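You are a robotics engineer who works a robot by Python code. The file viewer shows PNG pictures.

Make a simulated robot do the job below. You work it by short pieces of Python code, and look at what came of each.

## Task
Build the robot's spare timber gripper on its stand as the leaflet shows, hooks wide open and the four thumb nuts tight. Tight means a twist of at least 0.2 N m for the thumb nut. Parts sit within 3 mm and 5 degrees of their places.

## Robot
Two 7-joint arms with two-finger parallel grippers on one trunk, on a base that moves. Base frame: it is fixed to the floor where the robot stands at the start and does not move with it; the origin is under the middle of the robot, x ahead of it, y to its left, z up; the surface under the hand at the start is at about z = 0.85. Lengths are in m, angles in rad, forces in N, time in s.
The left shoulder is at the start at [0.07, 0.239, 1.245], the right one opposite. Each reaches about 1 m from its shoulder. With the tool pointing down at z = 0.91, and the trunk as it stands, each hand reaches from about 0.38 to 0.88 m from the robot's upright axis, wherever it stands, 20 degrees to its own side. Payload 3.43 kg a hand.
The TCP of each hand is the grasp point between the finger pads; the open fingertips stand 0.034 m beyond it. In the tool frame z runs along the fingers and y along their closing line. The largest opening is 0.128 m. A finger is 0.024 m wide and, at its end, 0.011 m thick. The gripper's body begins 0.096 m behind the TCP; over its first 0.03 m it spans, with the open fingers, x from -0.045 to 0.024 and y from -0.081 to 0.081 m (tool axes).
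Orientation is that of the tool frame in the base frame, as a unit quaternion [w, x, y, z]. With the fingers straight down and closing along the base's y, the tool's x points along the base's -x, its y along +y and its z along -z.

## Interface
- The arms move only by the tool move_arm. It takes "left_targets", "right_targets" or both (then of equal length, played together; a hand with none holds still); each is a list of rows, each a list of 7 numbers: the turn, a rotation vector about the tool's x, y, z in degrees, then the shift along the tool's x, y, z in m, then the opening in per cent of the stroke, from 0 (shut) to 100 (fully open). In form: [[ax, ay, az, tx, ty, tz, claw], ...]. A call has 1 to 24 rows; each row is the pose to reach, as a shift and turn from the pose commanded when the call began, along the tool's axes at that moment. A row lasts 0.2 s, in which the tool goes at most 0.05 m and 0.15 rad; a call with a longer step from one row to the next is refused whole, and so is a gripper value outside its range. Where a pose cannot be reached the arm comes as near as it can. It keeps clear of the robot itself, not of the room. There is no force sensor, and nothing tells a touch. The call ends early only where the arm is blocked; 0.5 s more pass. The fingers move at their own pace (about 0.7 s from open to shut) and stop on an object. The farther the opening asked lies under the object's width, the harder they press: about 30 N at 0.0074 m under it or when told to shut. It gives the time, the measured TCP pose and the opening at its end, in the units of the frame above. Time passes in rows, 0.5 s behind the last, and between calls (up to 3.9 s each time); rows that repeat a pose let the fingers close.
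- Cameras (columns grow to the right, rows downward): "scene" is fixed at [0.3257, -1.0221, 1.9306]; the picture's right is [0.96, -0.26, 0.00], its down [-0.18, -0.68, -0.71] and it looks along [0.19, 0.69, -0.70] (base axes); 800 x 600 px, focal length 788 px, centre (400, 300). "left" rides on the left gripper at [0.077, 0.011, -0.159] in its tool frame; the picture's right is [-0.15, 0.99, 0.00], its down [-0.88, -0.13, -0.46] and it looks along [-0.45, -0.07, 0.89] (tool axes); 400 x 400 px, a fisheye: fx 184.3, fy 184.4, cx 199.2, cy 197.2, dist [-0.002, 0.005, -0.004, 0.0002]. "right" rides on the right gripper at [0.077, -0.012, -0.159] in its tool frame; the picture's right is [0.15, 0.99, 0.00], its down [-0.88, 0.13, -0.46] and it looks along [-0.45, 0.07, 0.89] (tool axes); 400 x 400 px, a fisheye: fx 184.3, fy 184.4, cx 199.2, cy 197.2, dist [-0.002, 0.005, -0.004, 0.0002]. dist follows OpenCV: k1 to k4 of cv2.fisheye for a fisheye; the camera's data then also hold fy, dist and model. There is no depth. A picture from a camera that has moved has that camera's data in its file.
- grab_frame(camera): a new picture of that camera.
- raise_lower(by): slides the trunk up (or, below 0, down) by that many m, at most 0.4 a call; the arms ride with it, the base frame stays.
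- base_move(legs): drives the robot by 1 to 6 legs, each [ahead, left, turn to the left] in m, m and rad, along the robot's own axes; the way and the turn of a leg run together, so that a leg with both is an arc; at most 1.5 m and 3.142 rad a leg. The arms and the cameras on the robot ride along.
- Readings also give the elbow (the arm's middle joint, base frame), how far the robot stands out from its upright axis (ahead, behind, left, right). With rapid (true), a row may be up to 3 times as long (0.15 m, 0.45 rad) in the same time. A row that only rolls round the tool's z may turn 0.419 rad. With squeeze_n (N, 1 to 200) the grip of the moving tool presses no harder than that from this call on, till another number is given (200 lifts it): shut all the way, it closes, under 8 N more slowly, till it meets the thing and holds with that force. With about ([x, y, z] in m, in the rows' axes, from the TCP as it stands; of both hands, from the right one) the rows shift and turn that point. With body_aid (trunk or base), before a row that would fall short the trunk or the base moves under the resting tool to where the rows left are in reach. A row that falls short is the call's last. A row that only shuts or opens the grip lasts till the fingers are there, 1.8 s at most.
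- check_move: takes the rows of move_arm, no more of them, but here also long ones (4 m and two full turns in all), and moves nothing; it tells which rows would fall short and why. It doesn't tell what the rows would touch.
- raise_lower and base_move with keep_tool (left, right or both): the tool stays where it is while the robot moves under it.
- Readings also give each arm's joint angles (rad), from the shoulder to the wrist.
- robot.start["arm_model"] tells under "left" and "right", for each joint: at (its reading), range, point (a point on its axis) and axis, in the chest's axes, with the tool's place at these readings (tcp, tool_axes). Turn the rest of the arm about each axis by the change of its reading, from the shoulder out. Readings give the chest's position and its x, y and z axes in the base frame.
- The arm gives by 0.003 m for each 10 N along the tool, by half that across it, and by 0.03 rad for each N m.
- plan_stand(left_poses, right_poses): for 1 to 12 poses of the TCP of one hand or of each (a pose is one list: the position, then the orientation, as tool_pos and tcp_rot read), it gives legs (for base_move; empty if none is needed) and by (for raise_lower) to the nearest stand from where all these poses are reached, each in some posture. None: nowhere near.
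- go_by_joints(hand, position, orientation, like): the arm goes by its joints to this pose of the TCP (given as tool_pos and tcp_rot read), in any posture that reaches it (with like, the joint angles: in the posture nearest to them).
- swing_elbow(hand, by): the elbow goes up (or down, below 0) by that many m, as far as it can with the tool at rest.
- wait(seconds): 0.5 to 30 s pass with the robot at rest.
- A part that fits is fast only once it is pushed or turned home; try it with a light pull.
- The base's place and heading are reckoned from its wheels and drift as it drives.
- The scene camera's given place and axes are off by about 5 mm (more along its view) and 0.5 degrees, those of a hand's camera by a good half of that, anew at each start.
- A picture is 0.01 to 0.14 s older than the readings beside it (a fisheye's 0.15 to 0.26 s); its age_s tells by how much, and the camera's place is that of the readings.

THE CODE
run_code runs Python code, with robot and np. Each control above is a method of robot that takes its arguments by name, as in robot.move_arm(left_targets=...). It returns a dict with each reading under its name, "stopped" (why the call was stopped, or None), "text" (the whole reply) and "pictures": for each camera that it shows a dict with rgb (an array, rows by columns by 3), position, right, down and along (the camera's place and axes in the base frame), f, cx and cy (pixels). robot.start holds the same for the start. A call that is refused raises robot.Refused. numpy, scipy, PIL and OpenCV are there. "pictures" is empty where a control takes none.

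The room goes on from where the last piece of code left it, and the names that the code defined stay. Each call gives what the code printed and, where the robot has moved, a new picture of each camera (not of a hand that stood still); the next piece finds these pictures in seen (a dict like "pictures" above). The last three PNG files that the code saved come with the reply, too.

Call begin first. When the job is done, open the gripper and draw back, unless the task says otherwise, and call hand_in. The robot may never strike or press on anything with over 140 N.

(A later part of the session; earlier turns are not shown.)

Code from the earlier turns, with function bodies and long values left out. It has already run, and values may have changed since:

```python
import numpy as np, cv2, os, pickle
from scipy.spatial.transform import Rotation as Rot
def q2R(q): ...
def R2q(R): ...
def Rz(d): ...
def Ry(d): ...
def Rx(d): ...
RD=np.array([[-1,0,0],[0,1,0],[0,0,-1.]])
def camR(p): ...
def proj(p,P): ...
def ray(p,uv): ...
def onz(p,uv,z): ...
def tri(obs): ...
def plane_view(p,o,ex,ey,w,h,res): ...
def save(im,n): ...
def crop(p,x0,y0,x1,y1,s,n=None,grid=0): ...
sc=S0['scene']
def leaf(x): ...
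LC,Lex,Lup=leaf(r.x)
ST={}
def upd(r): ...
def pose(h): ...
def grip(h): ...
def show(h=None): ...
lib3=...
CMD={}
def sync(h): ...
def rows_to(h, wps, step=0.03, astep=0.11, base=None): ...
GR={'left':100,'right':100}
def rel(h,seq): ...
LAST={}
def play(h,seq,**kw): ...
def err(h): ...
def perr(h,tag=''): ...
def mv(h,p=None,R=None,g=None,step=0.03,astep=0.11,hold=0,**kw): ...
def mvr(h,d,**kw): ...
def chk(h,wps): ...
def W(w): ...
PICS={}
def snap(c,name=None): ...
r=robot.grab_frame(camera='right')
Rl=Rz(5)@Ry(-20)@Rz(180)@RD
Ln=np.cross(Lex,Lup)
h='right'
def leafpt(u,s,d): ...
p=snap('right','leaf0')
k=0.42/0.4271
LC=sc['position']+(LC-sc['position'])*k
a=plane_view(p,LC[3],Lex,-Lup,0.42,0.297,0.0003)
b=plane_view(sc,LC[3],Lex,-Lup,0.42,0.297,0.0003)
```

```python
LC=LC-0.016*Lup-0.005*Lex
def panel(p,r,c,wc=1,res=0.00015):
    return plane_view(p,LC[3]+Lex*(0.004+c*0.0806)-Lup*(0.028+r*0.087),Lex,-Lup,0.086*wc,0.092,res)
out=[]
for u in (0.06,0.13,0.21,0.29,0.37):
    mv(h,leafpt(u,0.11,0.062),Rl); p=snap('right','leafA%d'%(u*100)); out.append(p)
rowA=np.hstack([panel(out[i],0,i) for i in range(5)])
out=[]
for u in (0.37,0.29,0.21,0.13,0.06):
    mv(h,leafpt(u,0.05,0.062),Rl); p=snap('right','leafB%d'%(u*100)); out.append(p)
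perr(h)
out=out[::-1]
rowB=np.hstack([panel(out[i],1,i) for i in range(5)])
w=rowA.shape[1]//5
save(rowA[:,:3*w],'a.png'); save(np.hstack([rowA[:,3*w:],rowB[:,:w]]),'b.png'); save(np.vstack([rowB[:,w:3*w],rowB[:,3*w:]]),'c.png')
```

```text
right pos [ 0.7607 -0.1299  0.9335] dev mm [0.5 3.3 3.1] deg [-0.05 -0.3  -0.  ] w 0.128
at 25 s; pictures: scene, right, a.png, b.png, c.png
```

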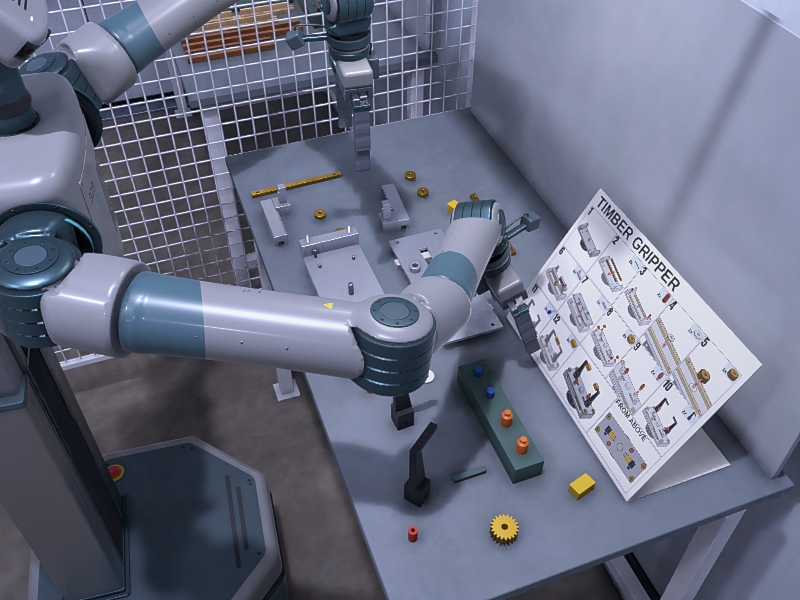

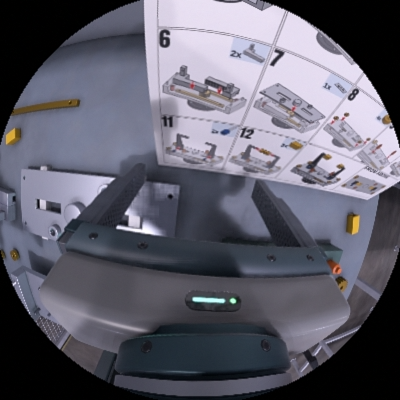

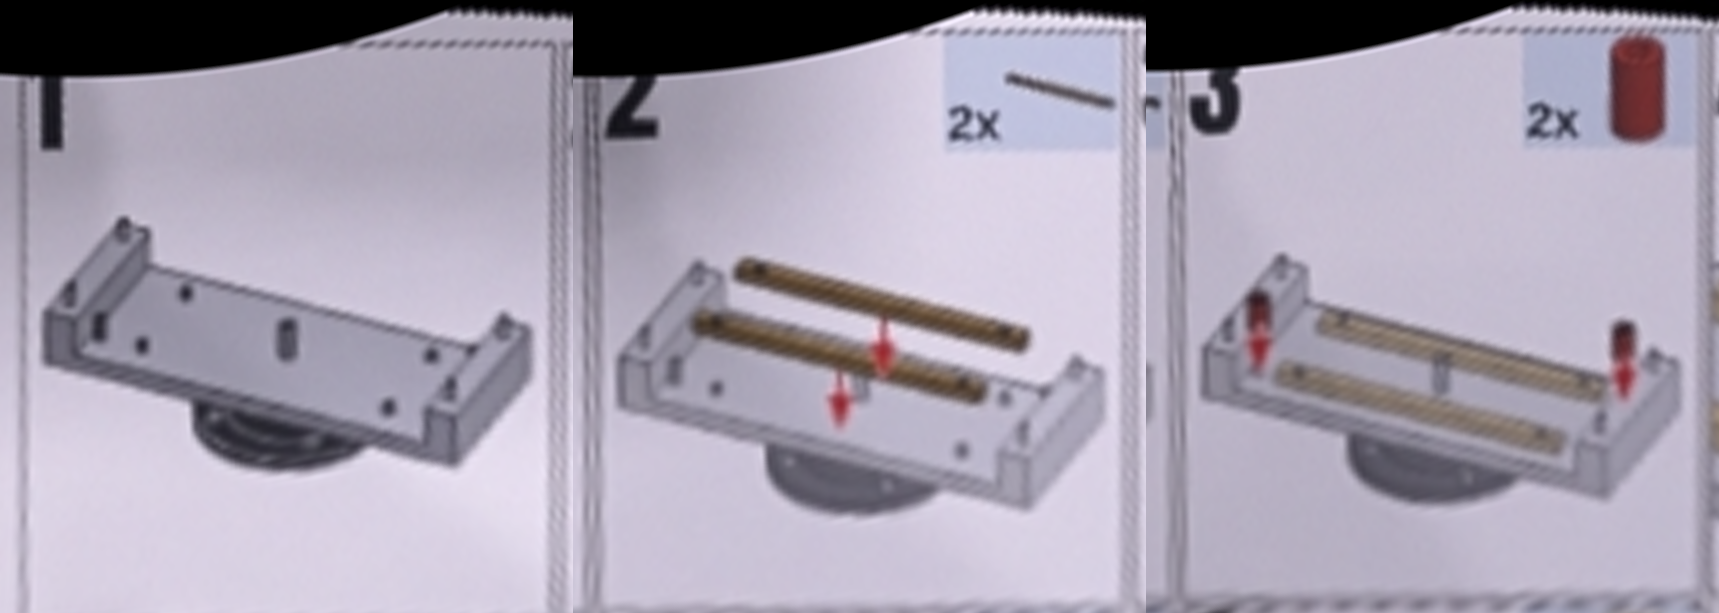

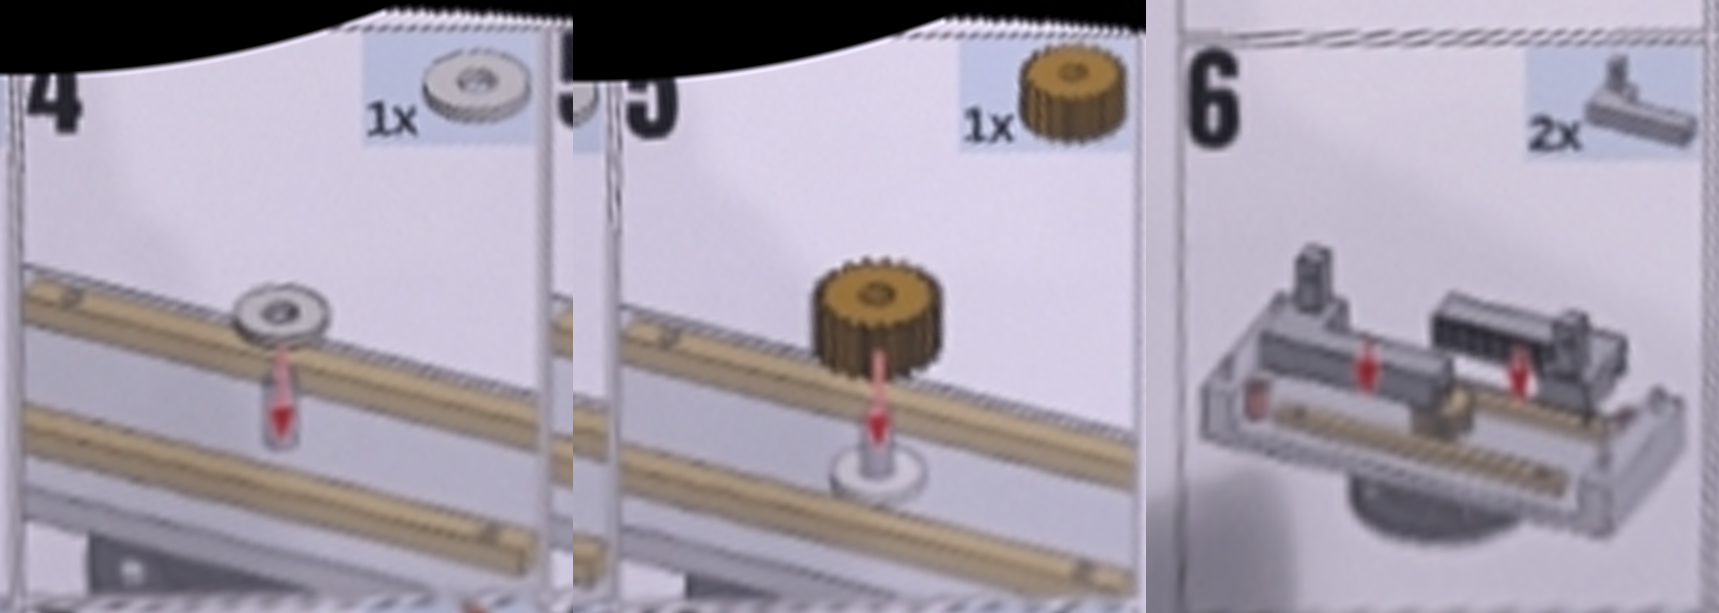

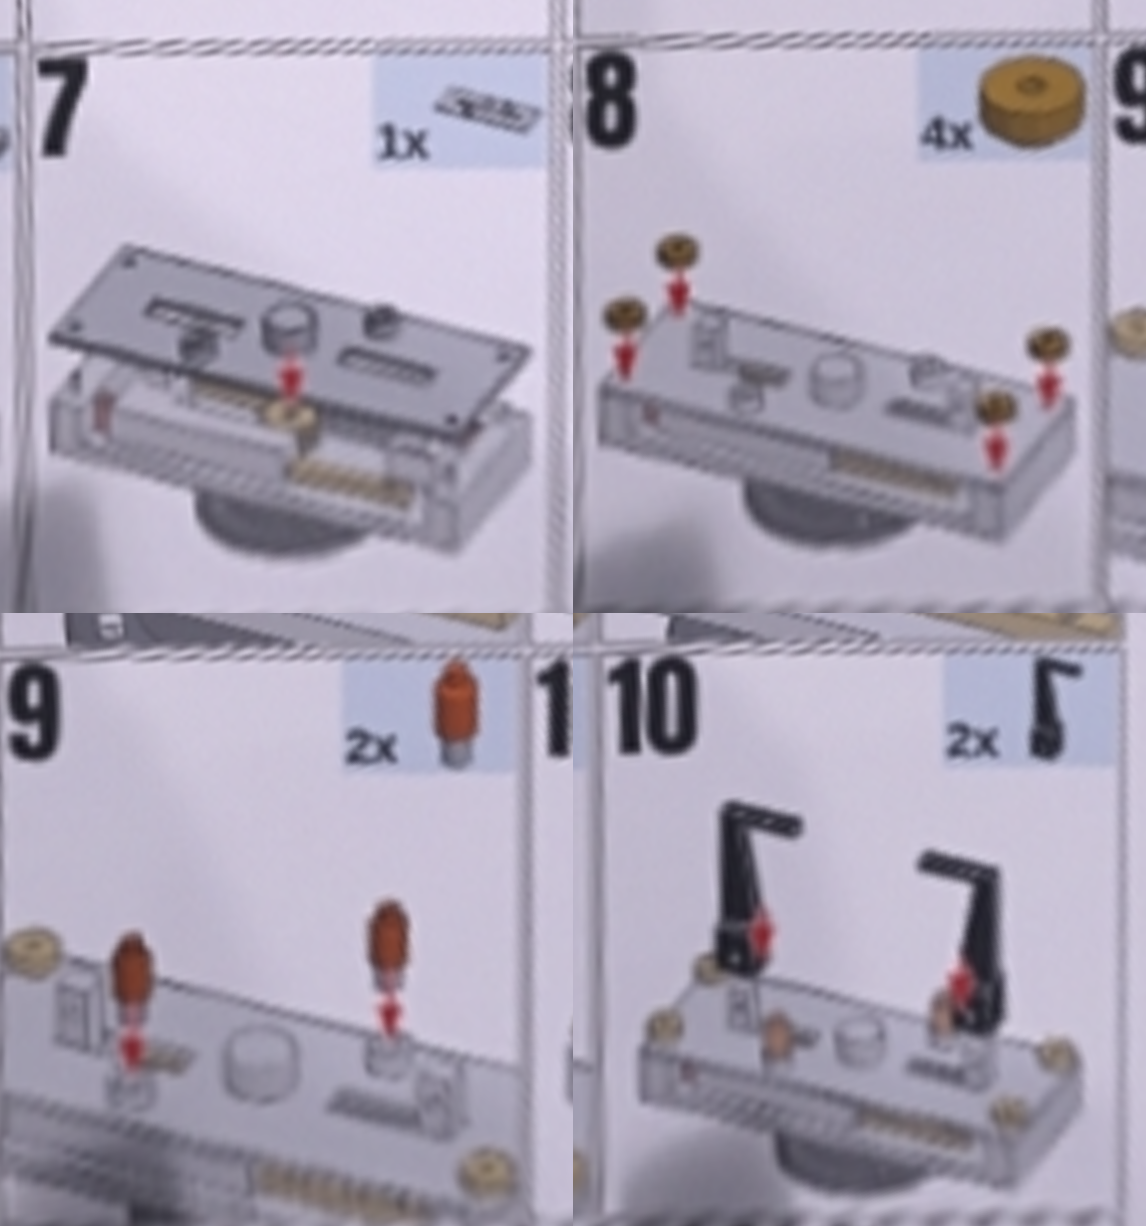

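```python
Rl2=Rz(5)@Ry(-42)@Rz(180)@RD
mv(h,leafpt(0.08,0.06,0.10),Rl2)
out=[]
for u in (0.08,0.22,0.35):
    mv(h,leafpt(u,0.022,0.062),Rl2); p=snap('right','leafC%d'%(u*100)); out.append(p); perr(h)
save(panel(out[0],2,0,2),'a.png'); save(panel(out[1],2,2,1.5,0.00012),'b.png'); save(panel(out[2],2,3.5,1.5,0.00012),'c.png')
mv(h,leafpt(0.35,0.09,0.12),Rl2)
```

```text
right pos [ 0.7491 -0.1537  0.9081] dev mm [1.1 0.7 2. ] deg [ 0.07 -0.09 -0.07] w 0.128
 right pos [ 0.7573 -0.2878  0.9065] dev mm [-2.8  6.   0.4] deg [ 0.14 -0.13  0.09] w 0.128
 right pos [ 0.7705 -0.4204  0.9099] dev mm [-1.   2.9  3.8] deg [ 0.14 -0.13  0.09] w 0.128
at 32 s; pictures: scene, right, a.png, b.png, c.png
```

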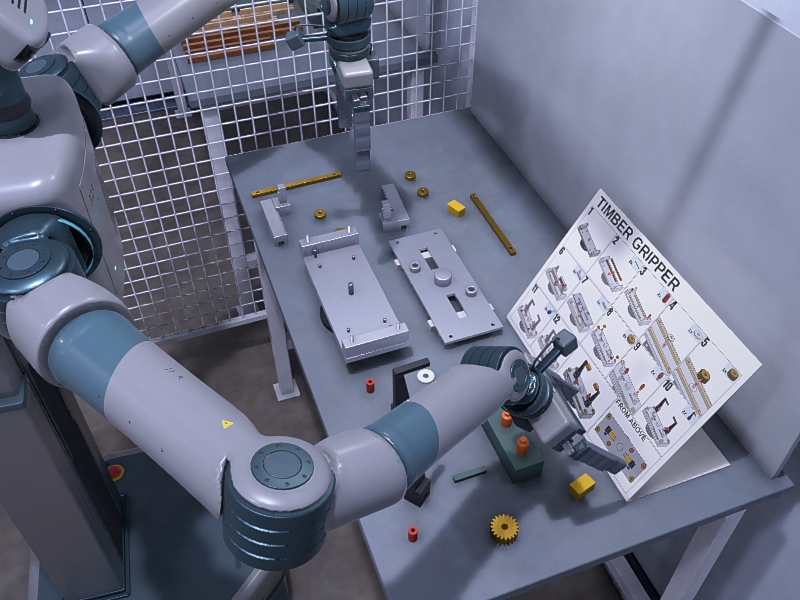

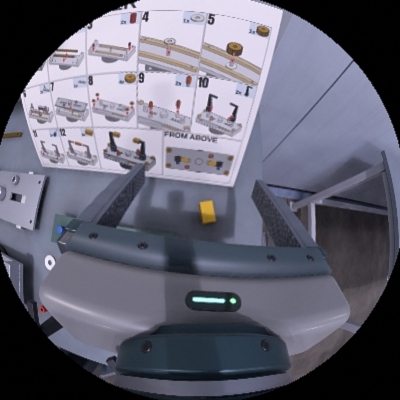

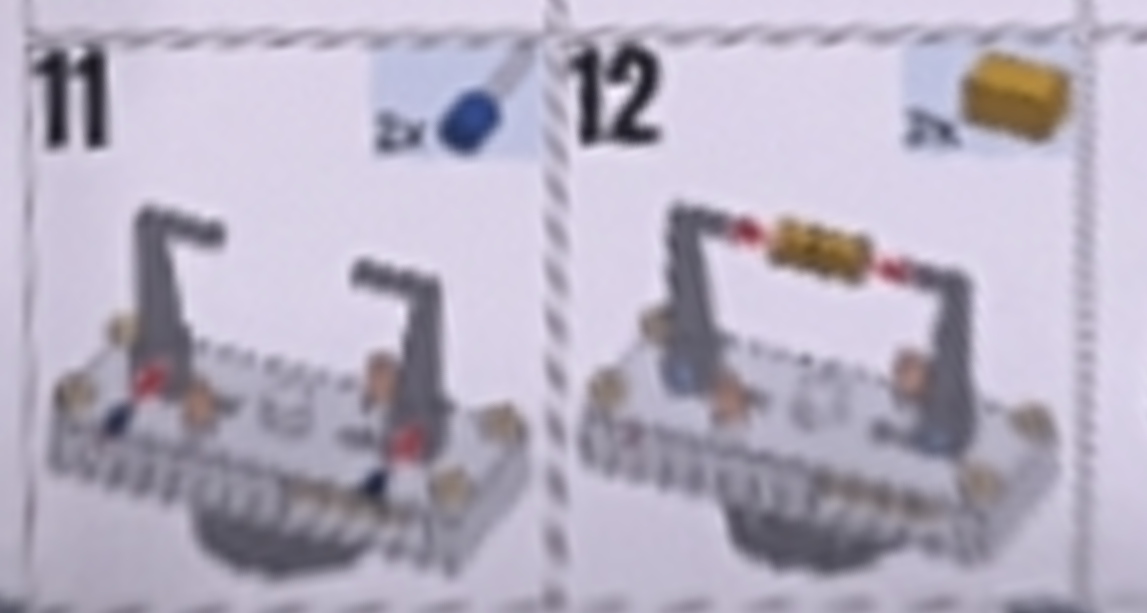

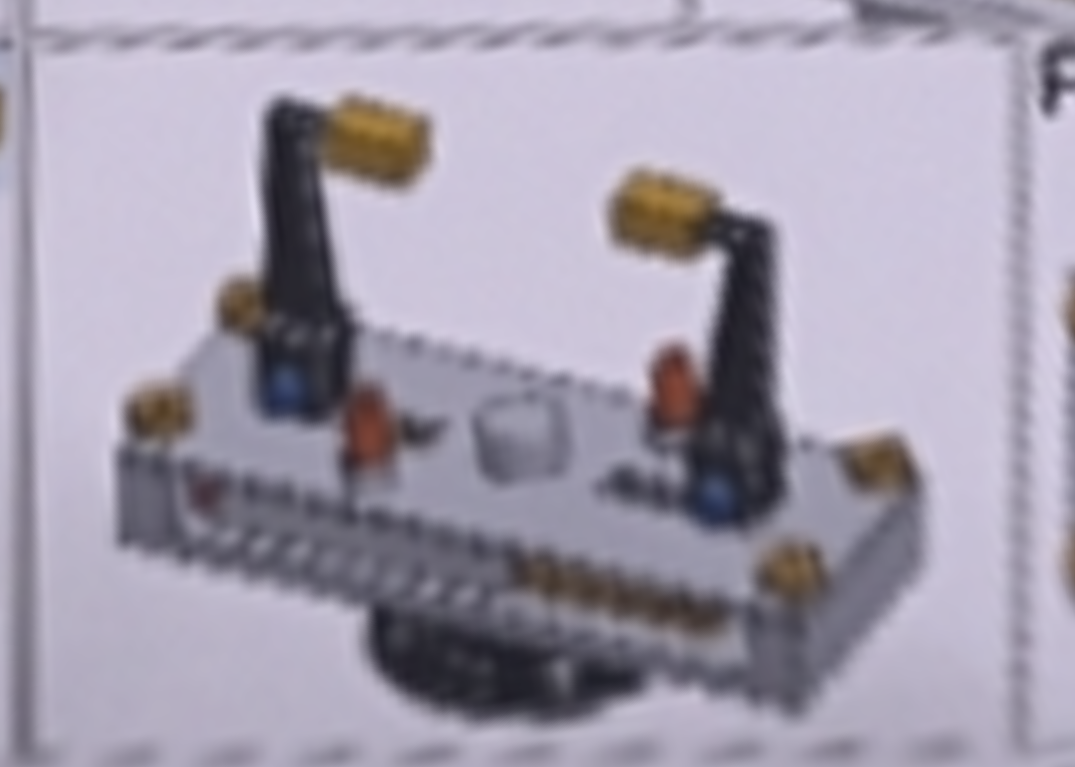

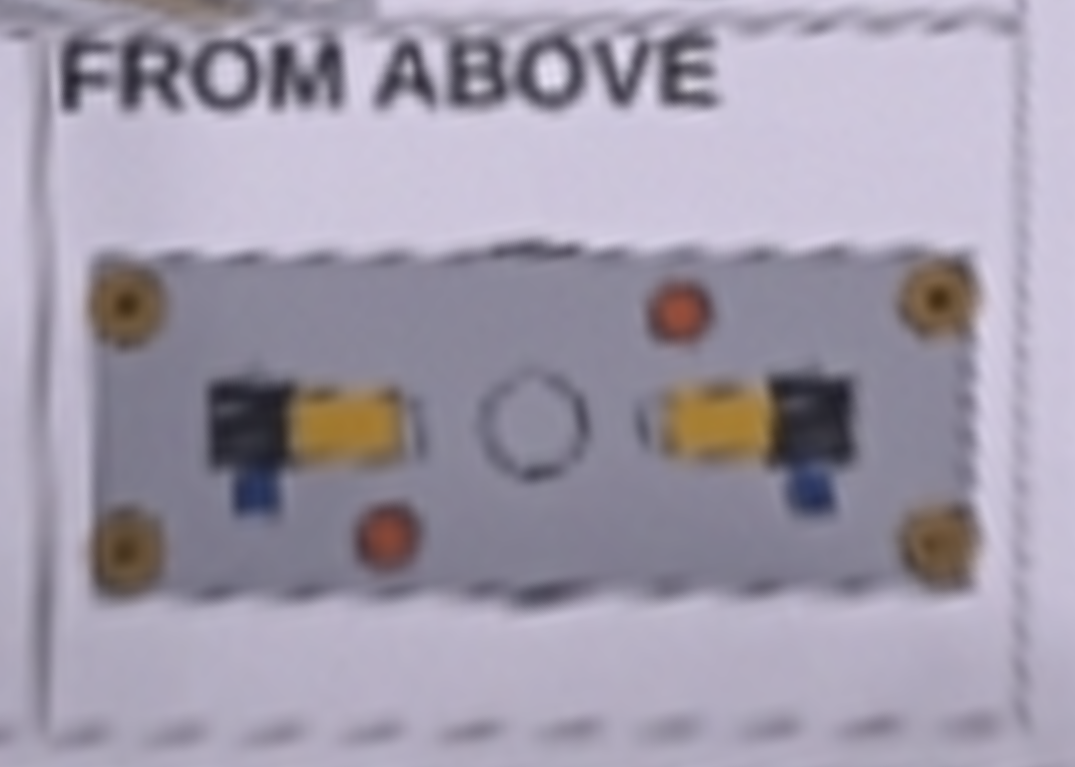

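```python
print(ST['chest position'],ST['trunk travel left (down, up)'])
mv(h,[0.68,-0.33,1.10],Rl)
mv(h,[0.62,-0.30,1.10],Rz(-90)@RD)
mv(h,[0.60,-0.30,1.08],RD); perr(h)
for i in range(4):
    upd(robot.wait(seconds=0.5)); perr(h); print(ST['chest position'],ST['robot x, y, heading'],ST['right_joint angles'])
print(ST['time'])
print(LAST['r']['text'])
```

```text
[0.0055, -0.002, 1.2539] [-0.738, 0.202]
 right pos [ 0.5973 -0.2996  1.0807] dev mm [-2.7  0.4  0.7] deg [0.23 0.11 0.23] w 0.128
 right pos [ 0.5975 -0.2995  1.0807] dev mm [-2.5  0.5  0.7] deg [0.23 0.11 0.11] w 0.128
[0.0061, -0.0008, 1.2602] [-0.002, 0.0008, 0.003] [1.805, 0.874, -1.74, 1.806, -1.422, 1.543, -2.227]
 right pos [ 0.5976 -0.2995  1.0807] dev mm [-2.4  0.5  0.7] deg [0.23 0.11 0.11] w 0.128
[0.0062, -0.0008, 1.2602] [-0.002, 0.0008, 0.003] [1.805, 0.874, -1.74, 1.806, -1.422, 1.543, -2.225]
 right pos [ 0.5976 -0.2995  1.0807] dev mm [-2.4  0.5  0.7] deg [0.23 0.11 0.11] w 0.128
[0.0062, -0.0008, 1.2602] [-0.002, 0.0008, 0.003] [1.805, 0.874, -1.74, 1.806, -1.422, 1.543, -2.225]
 right pos [ 0.5976 -0.2995  1.0807] dev mm [-2.4  0.5  0.7] deg [0.23 0.11 0.11] w 0.128
[0.0062, -0.0008, 1.2602] [-0.002, 0.0008, 0.003] [1.805, 0.874, -1.74, 1.806, -1.422, 1.543, -2.225]
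42.0
time: 40.0
left_tool_pos: [0.5441, 0.1335, 1.1762]
left_tcp_rot: [0.0, -0.001, 1.0, 0.001]
left_grip_width: 0.128
left_joint angles: [1.85, 0.59, -1.515, 1.899, 1.857, -1.693, 1.335]
left_elbow: [0.431, 0.4503, 1.3624]
right_tool_pos: [0.5973, -0.2996, 1.0807]
right_tcp_rot: [-0.001, -0.002, 1.0, 0.002]
right_grip_width: 0.128
right_joint angles: [1.805, 0.874, -1.74, 1.806, -1.424, 1.543, -2.227]
right_elbow: [0.3639, -0.5471, 1.324]
right joints allow a turn about the tool's z of: [5.236, -0.698]
trunk travel left (down, up): [-0.738, 0.202]
robot x, y, heading: [-0.002, 0.0008, 0.003]
stands out: [0.653, 0.299, 0.518, 0.626]
chest position: [0.006, -0.0008, 1.2602]
chest axes: [[1.0, 0.0, -0.0041], [0.0, 1.0, 0.0005], [0.0041, -0.0005, 1.0]]
at 42 s; pictures: scene, right
```

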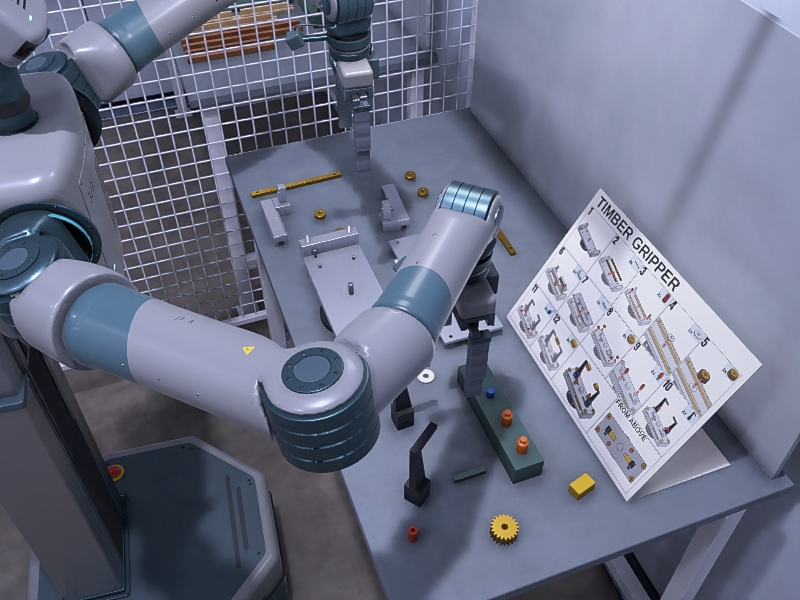

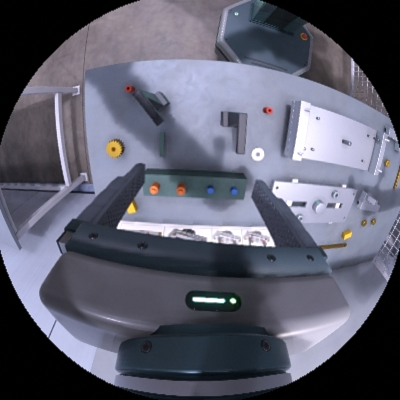

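```python
def gray(p): return cv2.cvtColor(p['rgb'],cv2.COLOR_RGB2GRAY).astype(np.float32)
def track(p0,p1,c,r=14):
    a=gray(p0); b=gray(p1); x,y=c
    T=a[y-r:y+r+1,x-r:x+r+1]; Wm=np.array([[1,0,x-r],[0,1,y-r]],np.float32)
    cc,Wm=cv2.findTransformECC(T,b,Wm,cv2.MOTION_TRANSLATION,(3,50,1e-5),None,3)
    return Wm[:,2]+r
p0=snap('right'); P0=CMD[h][0].copy()
def rep(tag):
    p=snap('right'); uv=track(p0,p,(258,154)); X=onz(p,uv,0.853); e,a=err(h)
    Rt=pose(h)[1]; ct=Rt.T@(p['position']-pose(h)[0])
    print(tag,'dev',np.round(e*1000,1),np.round(np.degrees(a),2),'uv',np.round(uv,2),'X',np.round(X*1000,1),'camT',np.round(ct*1000,1),ST['chest position'])
rep('0')
for d in ([0.02,0,0],[-0.02,0,0],[0,0.02,0],[0,-0.02,0],[0,0,0.02],[0,0,-0.02],[0.02,0,0],[-0.02,0,0]):
    mv(h,P0+d); mv(h,P0,hold=2); rep(str(d))
for i in range(6):
    mvr(h,[0.0005,0,0],hold=1); rep('step')
```

```text
0 dev [-2.4  0.5  0.7] [0.23 0.11 0.11] uv [258.02 153.99] X [ 592.4 -168.   853. ] camT [  75.5  -11.7 -158.8] [0.0062, -0.0008, 1.2602]
[0.02, 0, 0] dev [-1.1  1.1  1.2] [0.23 0.11 0.11] uv [257.74 153.32] X [ 592.4 -167.7  853. ] camT [  75.8  -10.4 -160.2] [0.0062, -0.0008, 1.2602]
[-0.02, 0, 0] dev [-0.7  0.6  0.1] [0.23 0.11 0.11] uv [257.64 153.44] X [ 592.9 -167.3  853. ] camT [  75.1   -9.7 -159.7] [0.0065, -0.0007, 1.2593]
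[0, 0.02, 0] dev [-0.3 -0.5  1.6] [0.23 0.11 0.11] uv [258.05 153.78] X [ 592.8 -168.   853. ] camT [  77.4  -10.2 -159.4] [0.0066, -0.0011, 1.2612]
[0, -0.02, 0] dev [-1.3  3.3  0.6] [0.11 0.11 0.11] uv [259.24 154.49] X [ 592.  -163.6  853. ] camT [  76.4  -11.8 -157.2] [0.006, -0.0004, 1.2608]
[0, 0, 0.02] dev [-0.7  1.7 -0.1] [0.23 0.11 0.11] uv [257.44 153.43] X [ 591.9 -169.8  853. ] camT [  76.4  -12.2 -158.5] [0.0046, -0.0019, 1.2601]
[0, 0, -0.02] dev [-1.3  1.7  0.8] [0.23 0.11 0.11] uv [257.94 153.56] X [ 591.1 -166.   853. ] camT [  77.    -9.8 -158.3] [0.0044, -0.0016, 1.2601]
[0.02, 0, 0] dev [-1.1  1.6  1.1] [0.23 0.11 0.11] uv [257.99 154.04] X [ 592.1 -168.9  853. ] camT [  77.3  -13.2 -157.6] [0.0058, -0.0008, 1.2578]
[-0.02, 0, 0] dev [-2.9  1.4  1.2] [0.23 0.11 0.11] uv [258.08 154.05] X [ 592.7 -168.7  853. ] camT [  74.1  -13.2 -158. ] [0.0047, -0.0002, 1.2577]
step dev [-1.3  1.6  0.5] [0.23 0.11 0.11] uv [258.1  153.95] X [ 591.3 -168.2  853. ] camT [  78.2  -12.  -158.1] [0.0051, -0.0001, 1.2577]
step dev [-1.6  0.   0.5] [0.23 0.11 0.11] uv [257.85 153.65] X [ 592.4 -170.7  853. ] camT [  75.7  -12.1 -157.2] [0.0051, -0.0001, 1.2577]
step dev [-0.7  1.2  1.6] [0.23 0.11 0.11] uv [258.3  153.23] X [ 593.6 -167.7  853. ] camT [  75.4  -11.2 -157.5] [0.0051, -0.0001, 1.2577]
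step dev [-0.4  2.   1. ] [0.23 0.11 0.11] uv [258.   152.92] X [ 592.5 -167.9  853. ] camT [  77.3  -12.1 -158.6] [0.0051, -0.0001, 1.2577]
step dev [-0.8  1.6  0.9] [0.23 0.11 0.11] uv [257.95 152.62] X [ 592.1 -168.6  853. ] camT [  77.2  -12.2 -158.7] [0.0051, -0.0001, 1.2577]
step dev [0.  0.9 1.4] [0.23 0.11 0.11] uv [258.26 152.13] X [ 592.5 -168.3  853. ] camT [  76.6  -11.  -158.5] [0.0051, -0.0001, 1.2577]
at 58 s; pictures: scene, right
```

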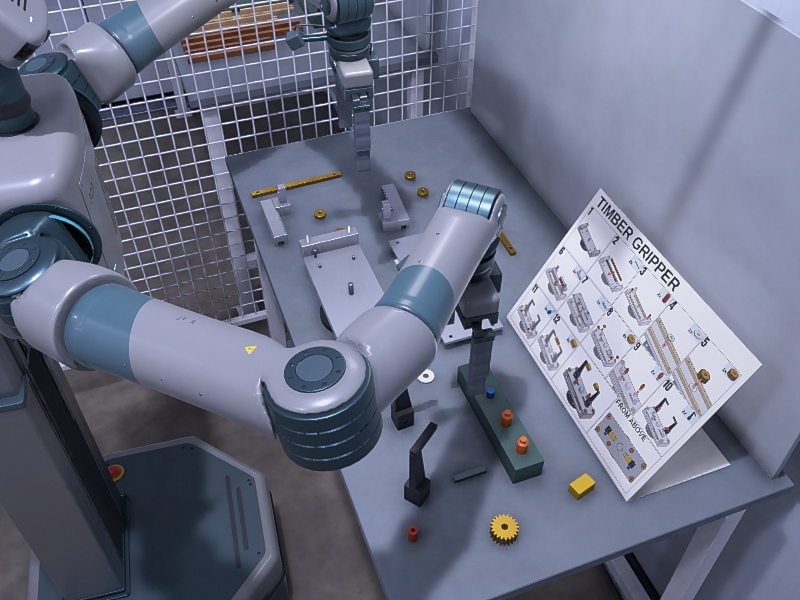

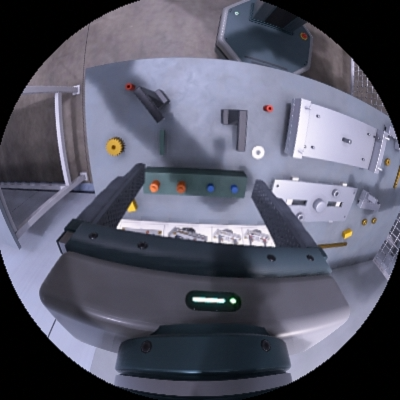

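```python
pl=snap('left','L0'); ps=snap('scene','S1')
crop(ps,90,0,490,350,3,'a.png',20)
crop(pl,200,0,400,300,4,'b.png',20)
for uv in [(200,332),(260,320),(60,368)]: print(onz(ps,uv,0.1),onz(ps,uv,0.0))
```

```text
[0.1647 0.8021 0.1   ] [0.156  0.9018 0.    ]
[0.3563 0.8048 0.1   ] [0.358  0.9046 0.    ]
[-0.2598  0.7625  0.1   ] [-0.2918  0.8599 -0.    ]
at 58 s; pictures: a.png, b.png
```

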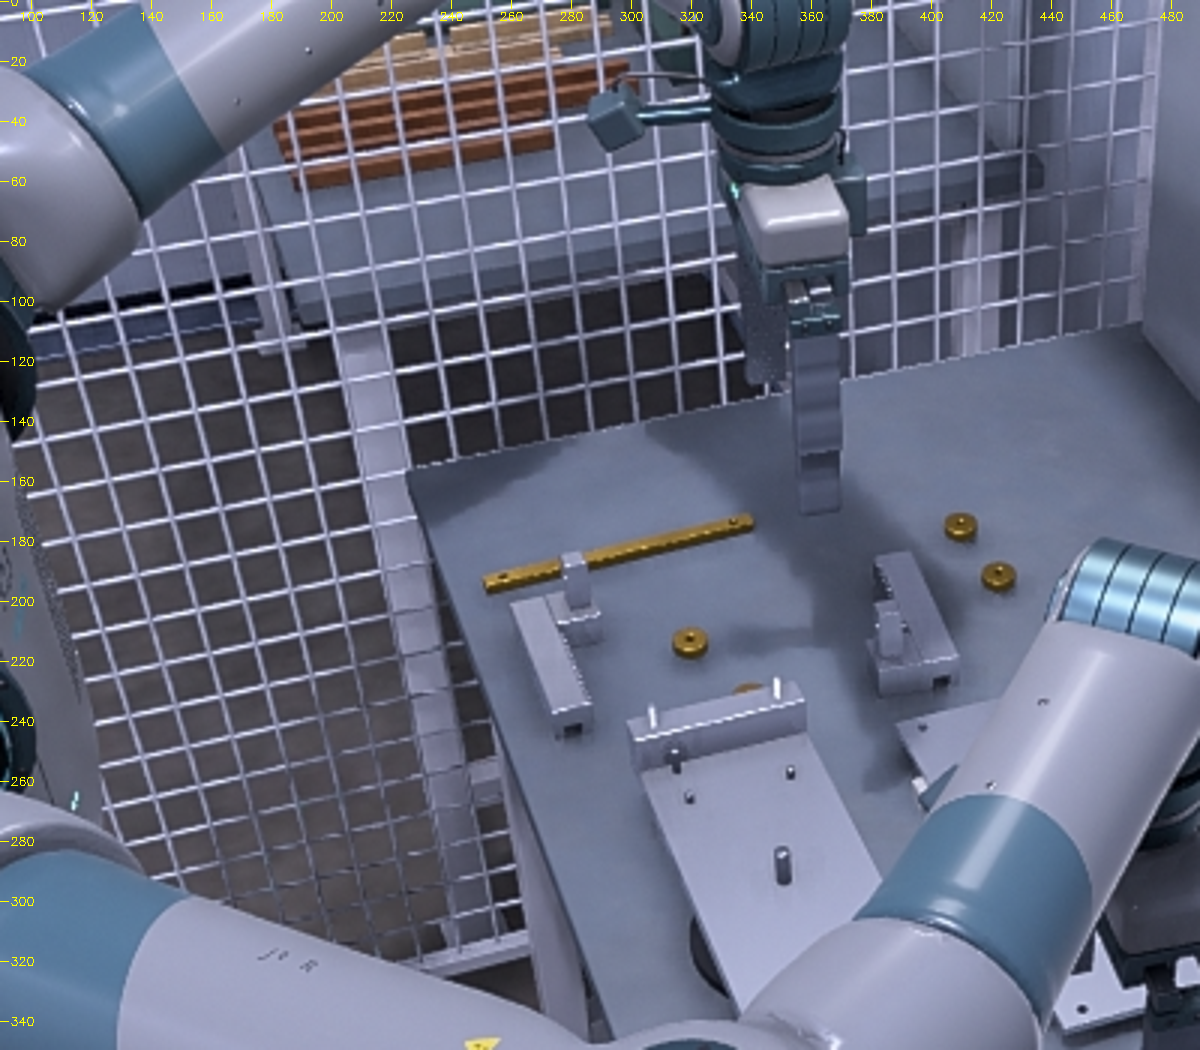

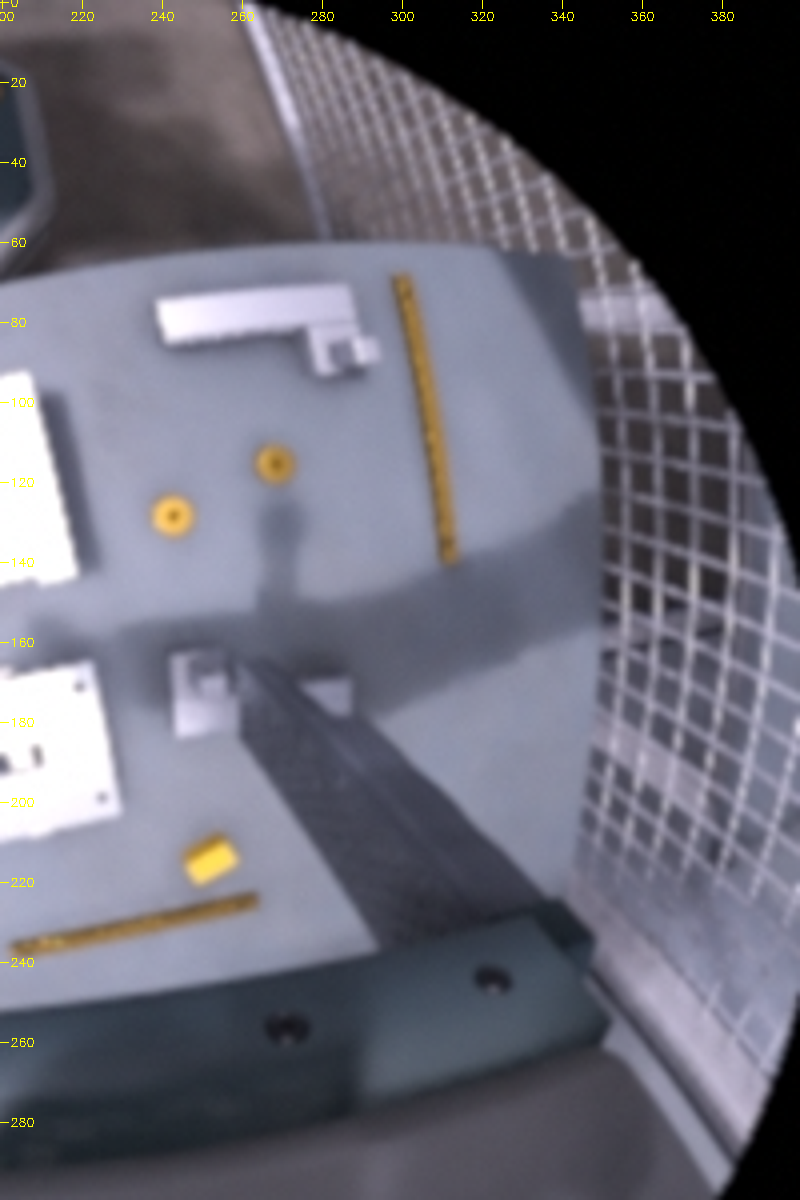

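```python
h='left'
print(chk(h,[([0.55,0.25,1.03],RD),([0.52,0.42,1.0],RD),([0.68,0.42,1.0],RD),([0.78,0.3,1.0],RD)]))
ims=[]
for i,P in enumerate([[0.55,0.12,1.04],[0.55,0.25,1.01],[0.48,0.36,1.0],[0.55,0.44,1.0],[0.68,0.40,1.0],[0.78,0.28,1.0]]):
    mv(h,P,RD,hold=2); show(h); print(ST['stands out']); p=snap(h,'Ls%d'%i); ims.append(crop(p,20,20,380,260,2))
    if ST['stands out'][2]>0.69: break
save(np.vstack([np.hstack(ims[0:2]),np.hstack(ims[2:4]),np.hstack(ims[4:6])]),'a.png')
```

```text
every row is in reach
left [0.5494 0.1217 1.0409] rpy [ 0.11 -0.    0.11] w 0.128 q [1.649, 0.576, -1.62, 1.951, 1.627, -1.541, 1.374] elb [0.4471, 0.4447, 1.2875] stop None t 60.3
[0.658, 0.299, 0.512, 0.624]
left [0.5496 0.2529 1.0107] rpy [ 0.11 -0.    0.11] w 0.128 q [1.606, 0.86, -1.658, 1.998, 1.564, -1.504, 1.138] elb [0.3725, 0.5421, 1.2716] stop None t 62.6
[0.658, 0.299, 0.615, 0.623]
left [0.4777 0.362  1.0031] rpy [ 0.11 -0.    0.11] w 0.128 q [1.58, 1.187, -1.649, 2.173, 1.532, -1.51, 0.988] elb [0.2625, 0.6248, 1.2629] stop None t 64.6
[0.658, 0.299, 0.699, 0.622]
Traceback (most recent call last):
  File "code12", line 8, in <module>
    save(np.vstack([np.hstack(ims[0:2]),np.hstack(ims[2:4]),np.hstack(ims[4:6])]),'a.png')
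                                                            ~~~~~~~~~^^^^^^^^^^
ValueError: need at least one array to concatenate
at 65 s; pictures: scene, left
```

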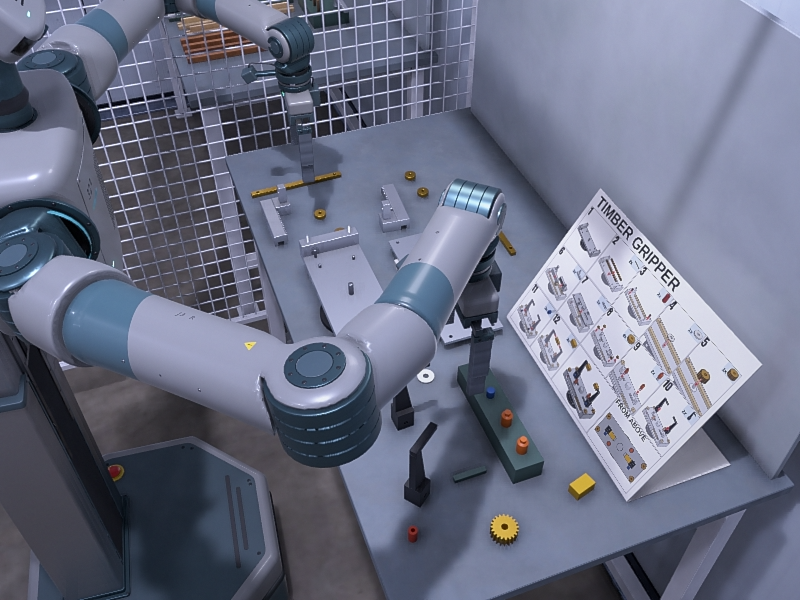

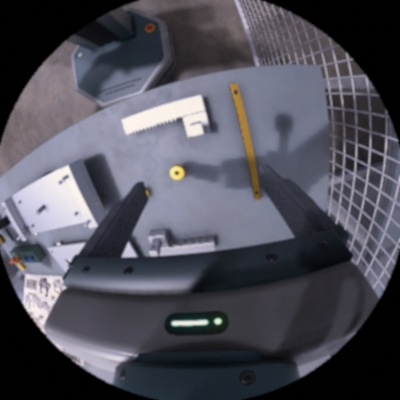

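```python
def lplane(p,a,b):
    n=np.cross(ray(p,a),ray(p,b)); n/=np.linalg.norm(n); return n,n@p['position']
n1,d1=lplane(PICS['L0'],(263,3),(280.5,57)); n2,d2=lplane(PICS['S1'],(232,322),(263,314.5))
for x in (0,0.3,0.6): print(x,np.linalg.solve([n1,n2,[1,0,0]],[d1,d2,x]))
r=upd(robot.swing_elbow(hand='left',by=0.2)); show('left'); print(ST['stands out']); perr('left')
save(np.hstack([crop(PICS['Ls%d'%i],40,20,340,260,2) for i in range(3)]),'a.png')
```

```text
0 [0.     0.6783 0.2207]
0.3 [0.3    0.7093 0.2118]
0.6 [0.6    0.7402 0.2029]
left [0.4779 0.3617 1.003 ] rpy [ 0.11 -0.    0.11] w 0.128 q [1.581, 1.185, -1.667, 2.171, 1.524, -1.497, 0.99] elb [0.2591, 0.6235, 1.2683] stop None t 66.3
[0.658, 0.299, 0.699, 0.622]
 left pos [0.4779 0.3617 1.003 ] dev mm [-2.1  1.7  3. ] deg [0.11 0.   0.11] w 0.128
at 66 s; pictures: scene, a.png
```

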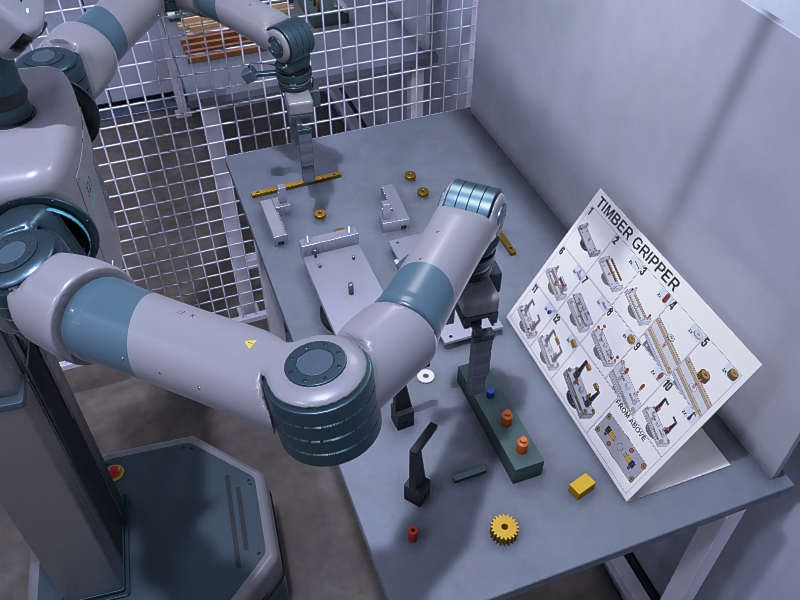

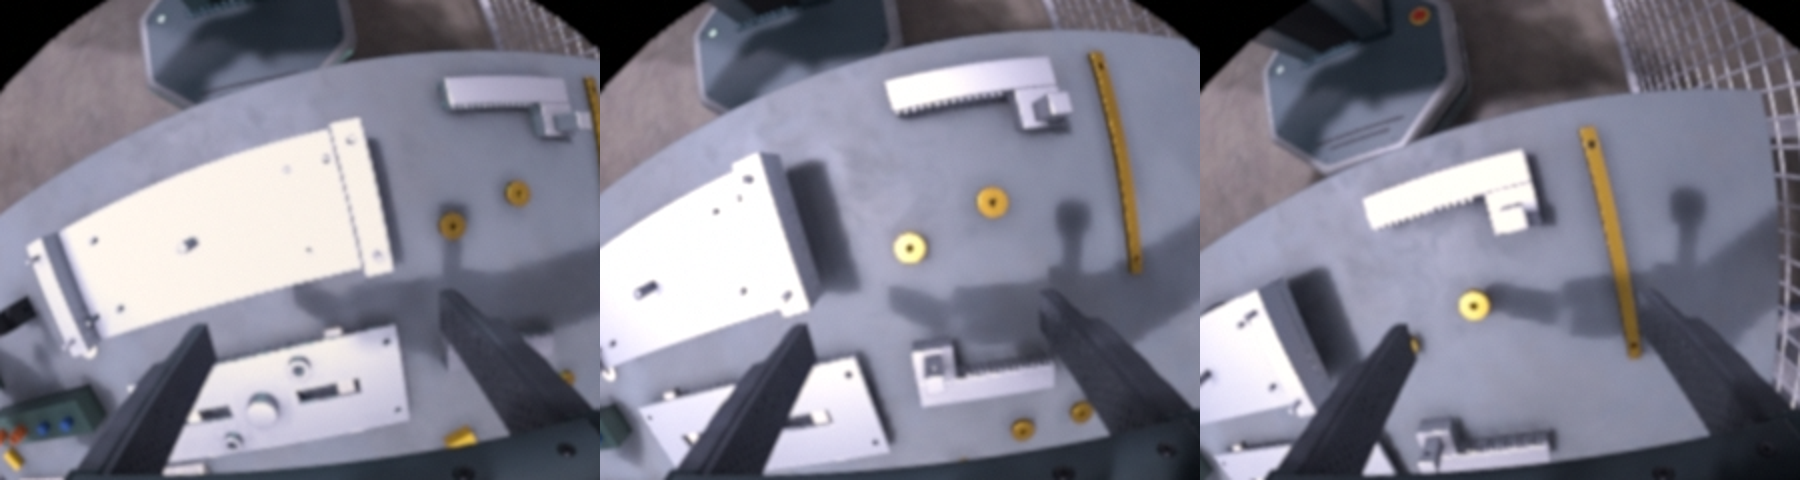

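```python
print(r['text'])
mv('left',[0.58,0.25,1.05],RD,hold=2); show('left'); perr('left'); print(ST['stands out'])
r=upd(robot.swing_elbow(hand='left',by=0.15)); show('left'); print(ST['stands out']); perr('left'); print(r['text'])
```

```text
time: 66.3
left_tool_pos: [0.4779, 0.3617, 1.003]
left_tcp_rot: [0.0, -0.001, 1.0, 0.001]
left_grip_width: 0.128
left_joint angles: [1.581, 1.185, -1.667, 2.171, 1.524, -1.497, 0.99]
left_elbow: [0.2591, 0.6235, 1.2683]
left hand out of reach, approached as far as the arm can: row 1
right_tool_pos: [0.6013, -0.2977, 1.0826]
right_tcp_rot: [-0.001, -0.001, 1.0, 0.001]
right_grip_width: 0.128
right_joint angles: [1.785, 0.866, -1.737, 1.789, -1.436, 1.536, -2.232]
right_elbow: [0.3655, -0.5459, 1.3282]
trunk travel left (down, up): [-0.742, 0.198]
robot x, y, heading: [-0.002, 0.0008, 0.003]
stands out: [0.658, 0.299, 0.699, 0.622]
chest position: [0.0042, -0.0, 1.2662]
chest axes: [[1.0, 0.0, -0.0037], [0.0, 1.0, -0.0003], [0.0037, 0.0003, 1.0]]
left [0.579  0.2499 1.0515] rpy [ 0.11 -0.    0.11] w 0.128 q [1.63, 0.822, -1.592, 1.895, 1.614, -1.58, 1.075] elb [0.3868, 0.5307, 1.2855] stop None t 68.2
 left pos [0.579  0.2499 1.0515] dev mm [-1.  -0.1  1.5] deg [0.11 0.   0.11] w 0.128
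[0.658, 0.299, 0.603, 0.623]
left [0.5794 0.2495 1.0513] rpy [ 0.11 -0.    0.11] w 0.128 q [2.15, 0.656, -2.356, 1.897, 1.913, -1.073, 0.974] elb [0.3817, 0.4835, 1.4413] stop None t 69.9
[0.658, 0.299, 0.567, 0.624]
 left pos [0.5794 0.2495 1.0513] dev mm [-0.6 -0.5  1.3] deg [0.11 0.   0.11] w 0.128
time: 69.9
left_tool_pos: [0.5794, 0.2495, 1.0513]
left_tcp_rot: [0.0, -0.001, 1.0, 0.001]
left_grip_width: 0.128
left_joint angles: [2.15, 0.656, -2.356, 1.897, 1.913, -1.073, 0.974]
left_elbow: [0.3817, 0.4835, 1.4413]
right_tool_pos: [0.6031, -0.2986, 1.0815]
right_tcp_rot: [-0.001, -0.001, 1.0, 0.002]
right_grip_width: 0.128
right_joint angles: [1.787, 0.866, -1.737, 1.791, -1.435, 1.538, -2.232]
right_elbow: [0.3637, -0.5452, 1.3278]
trunk travel left (down, up): [-0.748, 0.192]
robot x, y, heading: [-0.002, 0.0008, 0.003]
stands out: [0.658, 0.299, 0.567, 0.624]
chest position: [0.0035, -0.0005, 1.267]
chest axes: [[1.0, 0.0001, -0.0041], [-0.0001, 1.0, 0.0007], [0.0041, -0.0007, 1.0]]
at 70 s; pictures: scene, left
```

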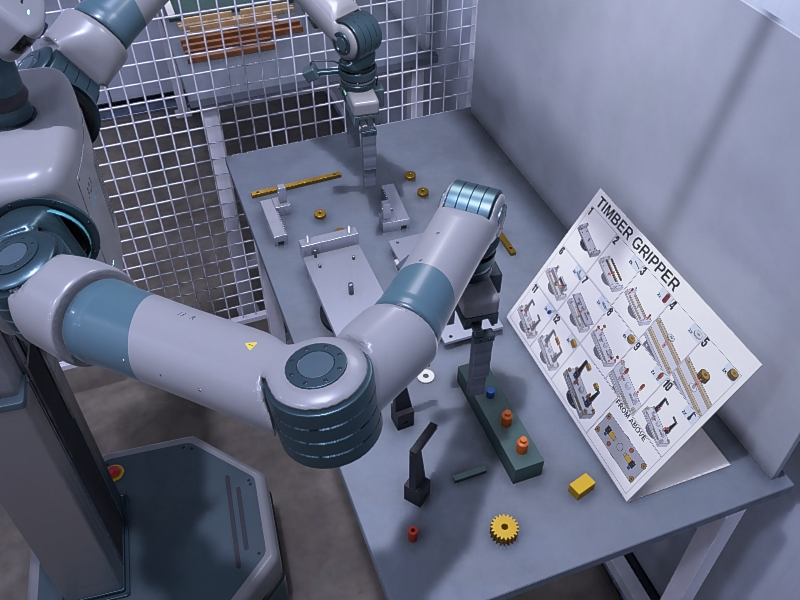

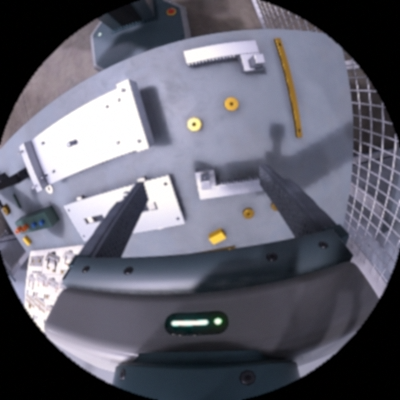

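```python
h='left'; ims=[]
for i,P in enumerate([[0.70,0.22,1.0],[0.80,0.22,1.0],[0.78,0.32,1.0],[0.70,0.38,1.0],[0.68,0.42,1.10]]):
    mv(h,P,RD,hold=2); show(h); print(ST['stands out']); p=snap(h,'Ls%d'%(i+3)); ims.append(crop(p,20,20,380,260,2))
    if ST['stands out'][2]>0.655: break
save(np.vstack([np.hstack(ims[0:2]),np.hstack(ims[2:4])]),'a.png')
```

```text
left [0.6969 0.2184 1.004 ] rpy [0.11 0.   0.  ] w 0.128 q [1.829, 0.518, -2.103, 1.435, 1.862, -1.215, 0.805] elb [0.447, 0.4266, 1.3499] stop None t 71.7
[0.754, 0.299, 0.514, 0.624]
left [0.7959 0.2182 1.0003] rpy [0.   0.11 0.11] w 0.128 q [1.702, 0.318, -2.028, 0.874, 1.941, -1.339, 0.483] elb [0.4838, 0.3491, 1.3063] stop None t 73.1
[0.849, 0.299, 0.43, 0.624]
left [0.7776 0.3199 1.0024] rpy [0.   0.   0.11] w 0.128 q [1.737, 0.501, -2.063, 0.981, 1.93, -1.316, 0.4] elb [0.456, 0.4201, 1.3162] stop None t 74.6
[0.829, 0.299, 0.502, 0.624]
left [0.6999 0.3794 0.9995] rpy [0.   0.   0.11] w 0.128 q [1.833, 0.744, -2.129, 1.353, 1.852, -1.248, 0.51] elb [0.3978, 0.5097, 1.336] stop None t 76.1
[0.754, 0.299, 0.594, 0.623]
left [0.6818 0.4226 1.1004] rpy [0.   0.   0.11] w 0.128 q [1.986, 0.829, -2.096, 1.367, 1.887, -1.426, 0.442] elb [0.3604, 0.5335, 1.3785] stop None t 77.6
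[0.734, 0.299, 0.619, 0.623]
at 78 s; pictures: scene, left, a.png
```

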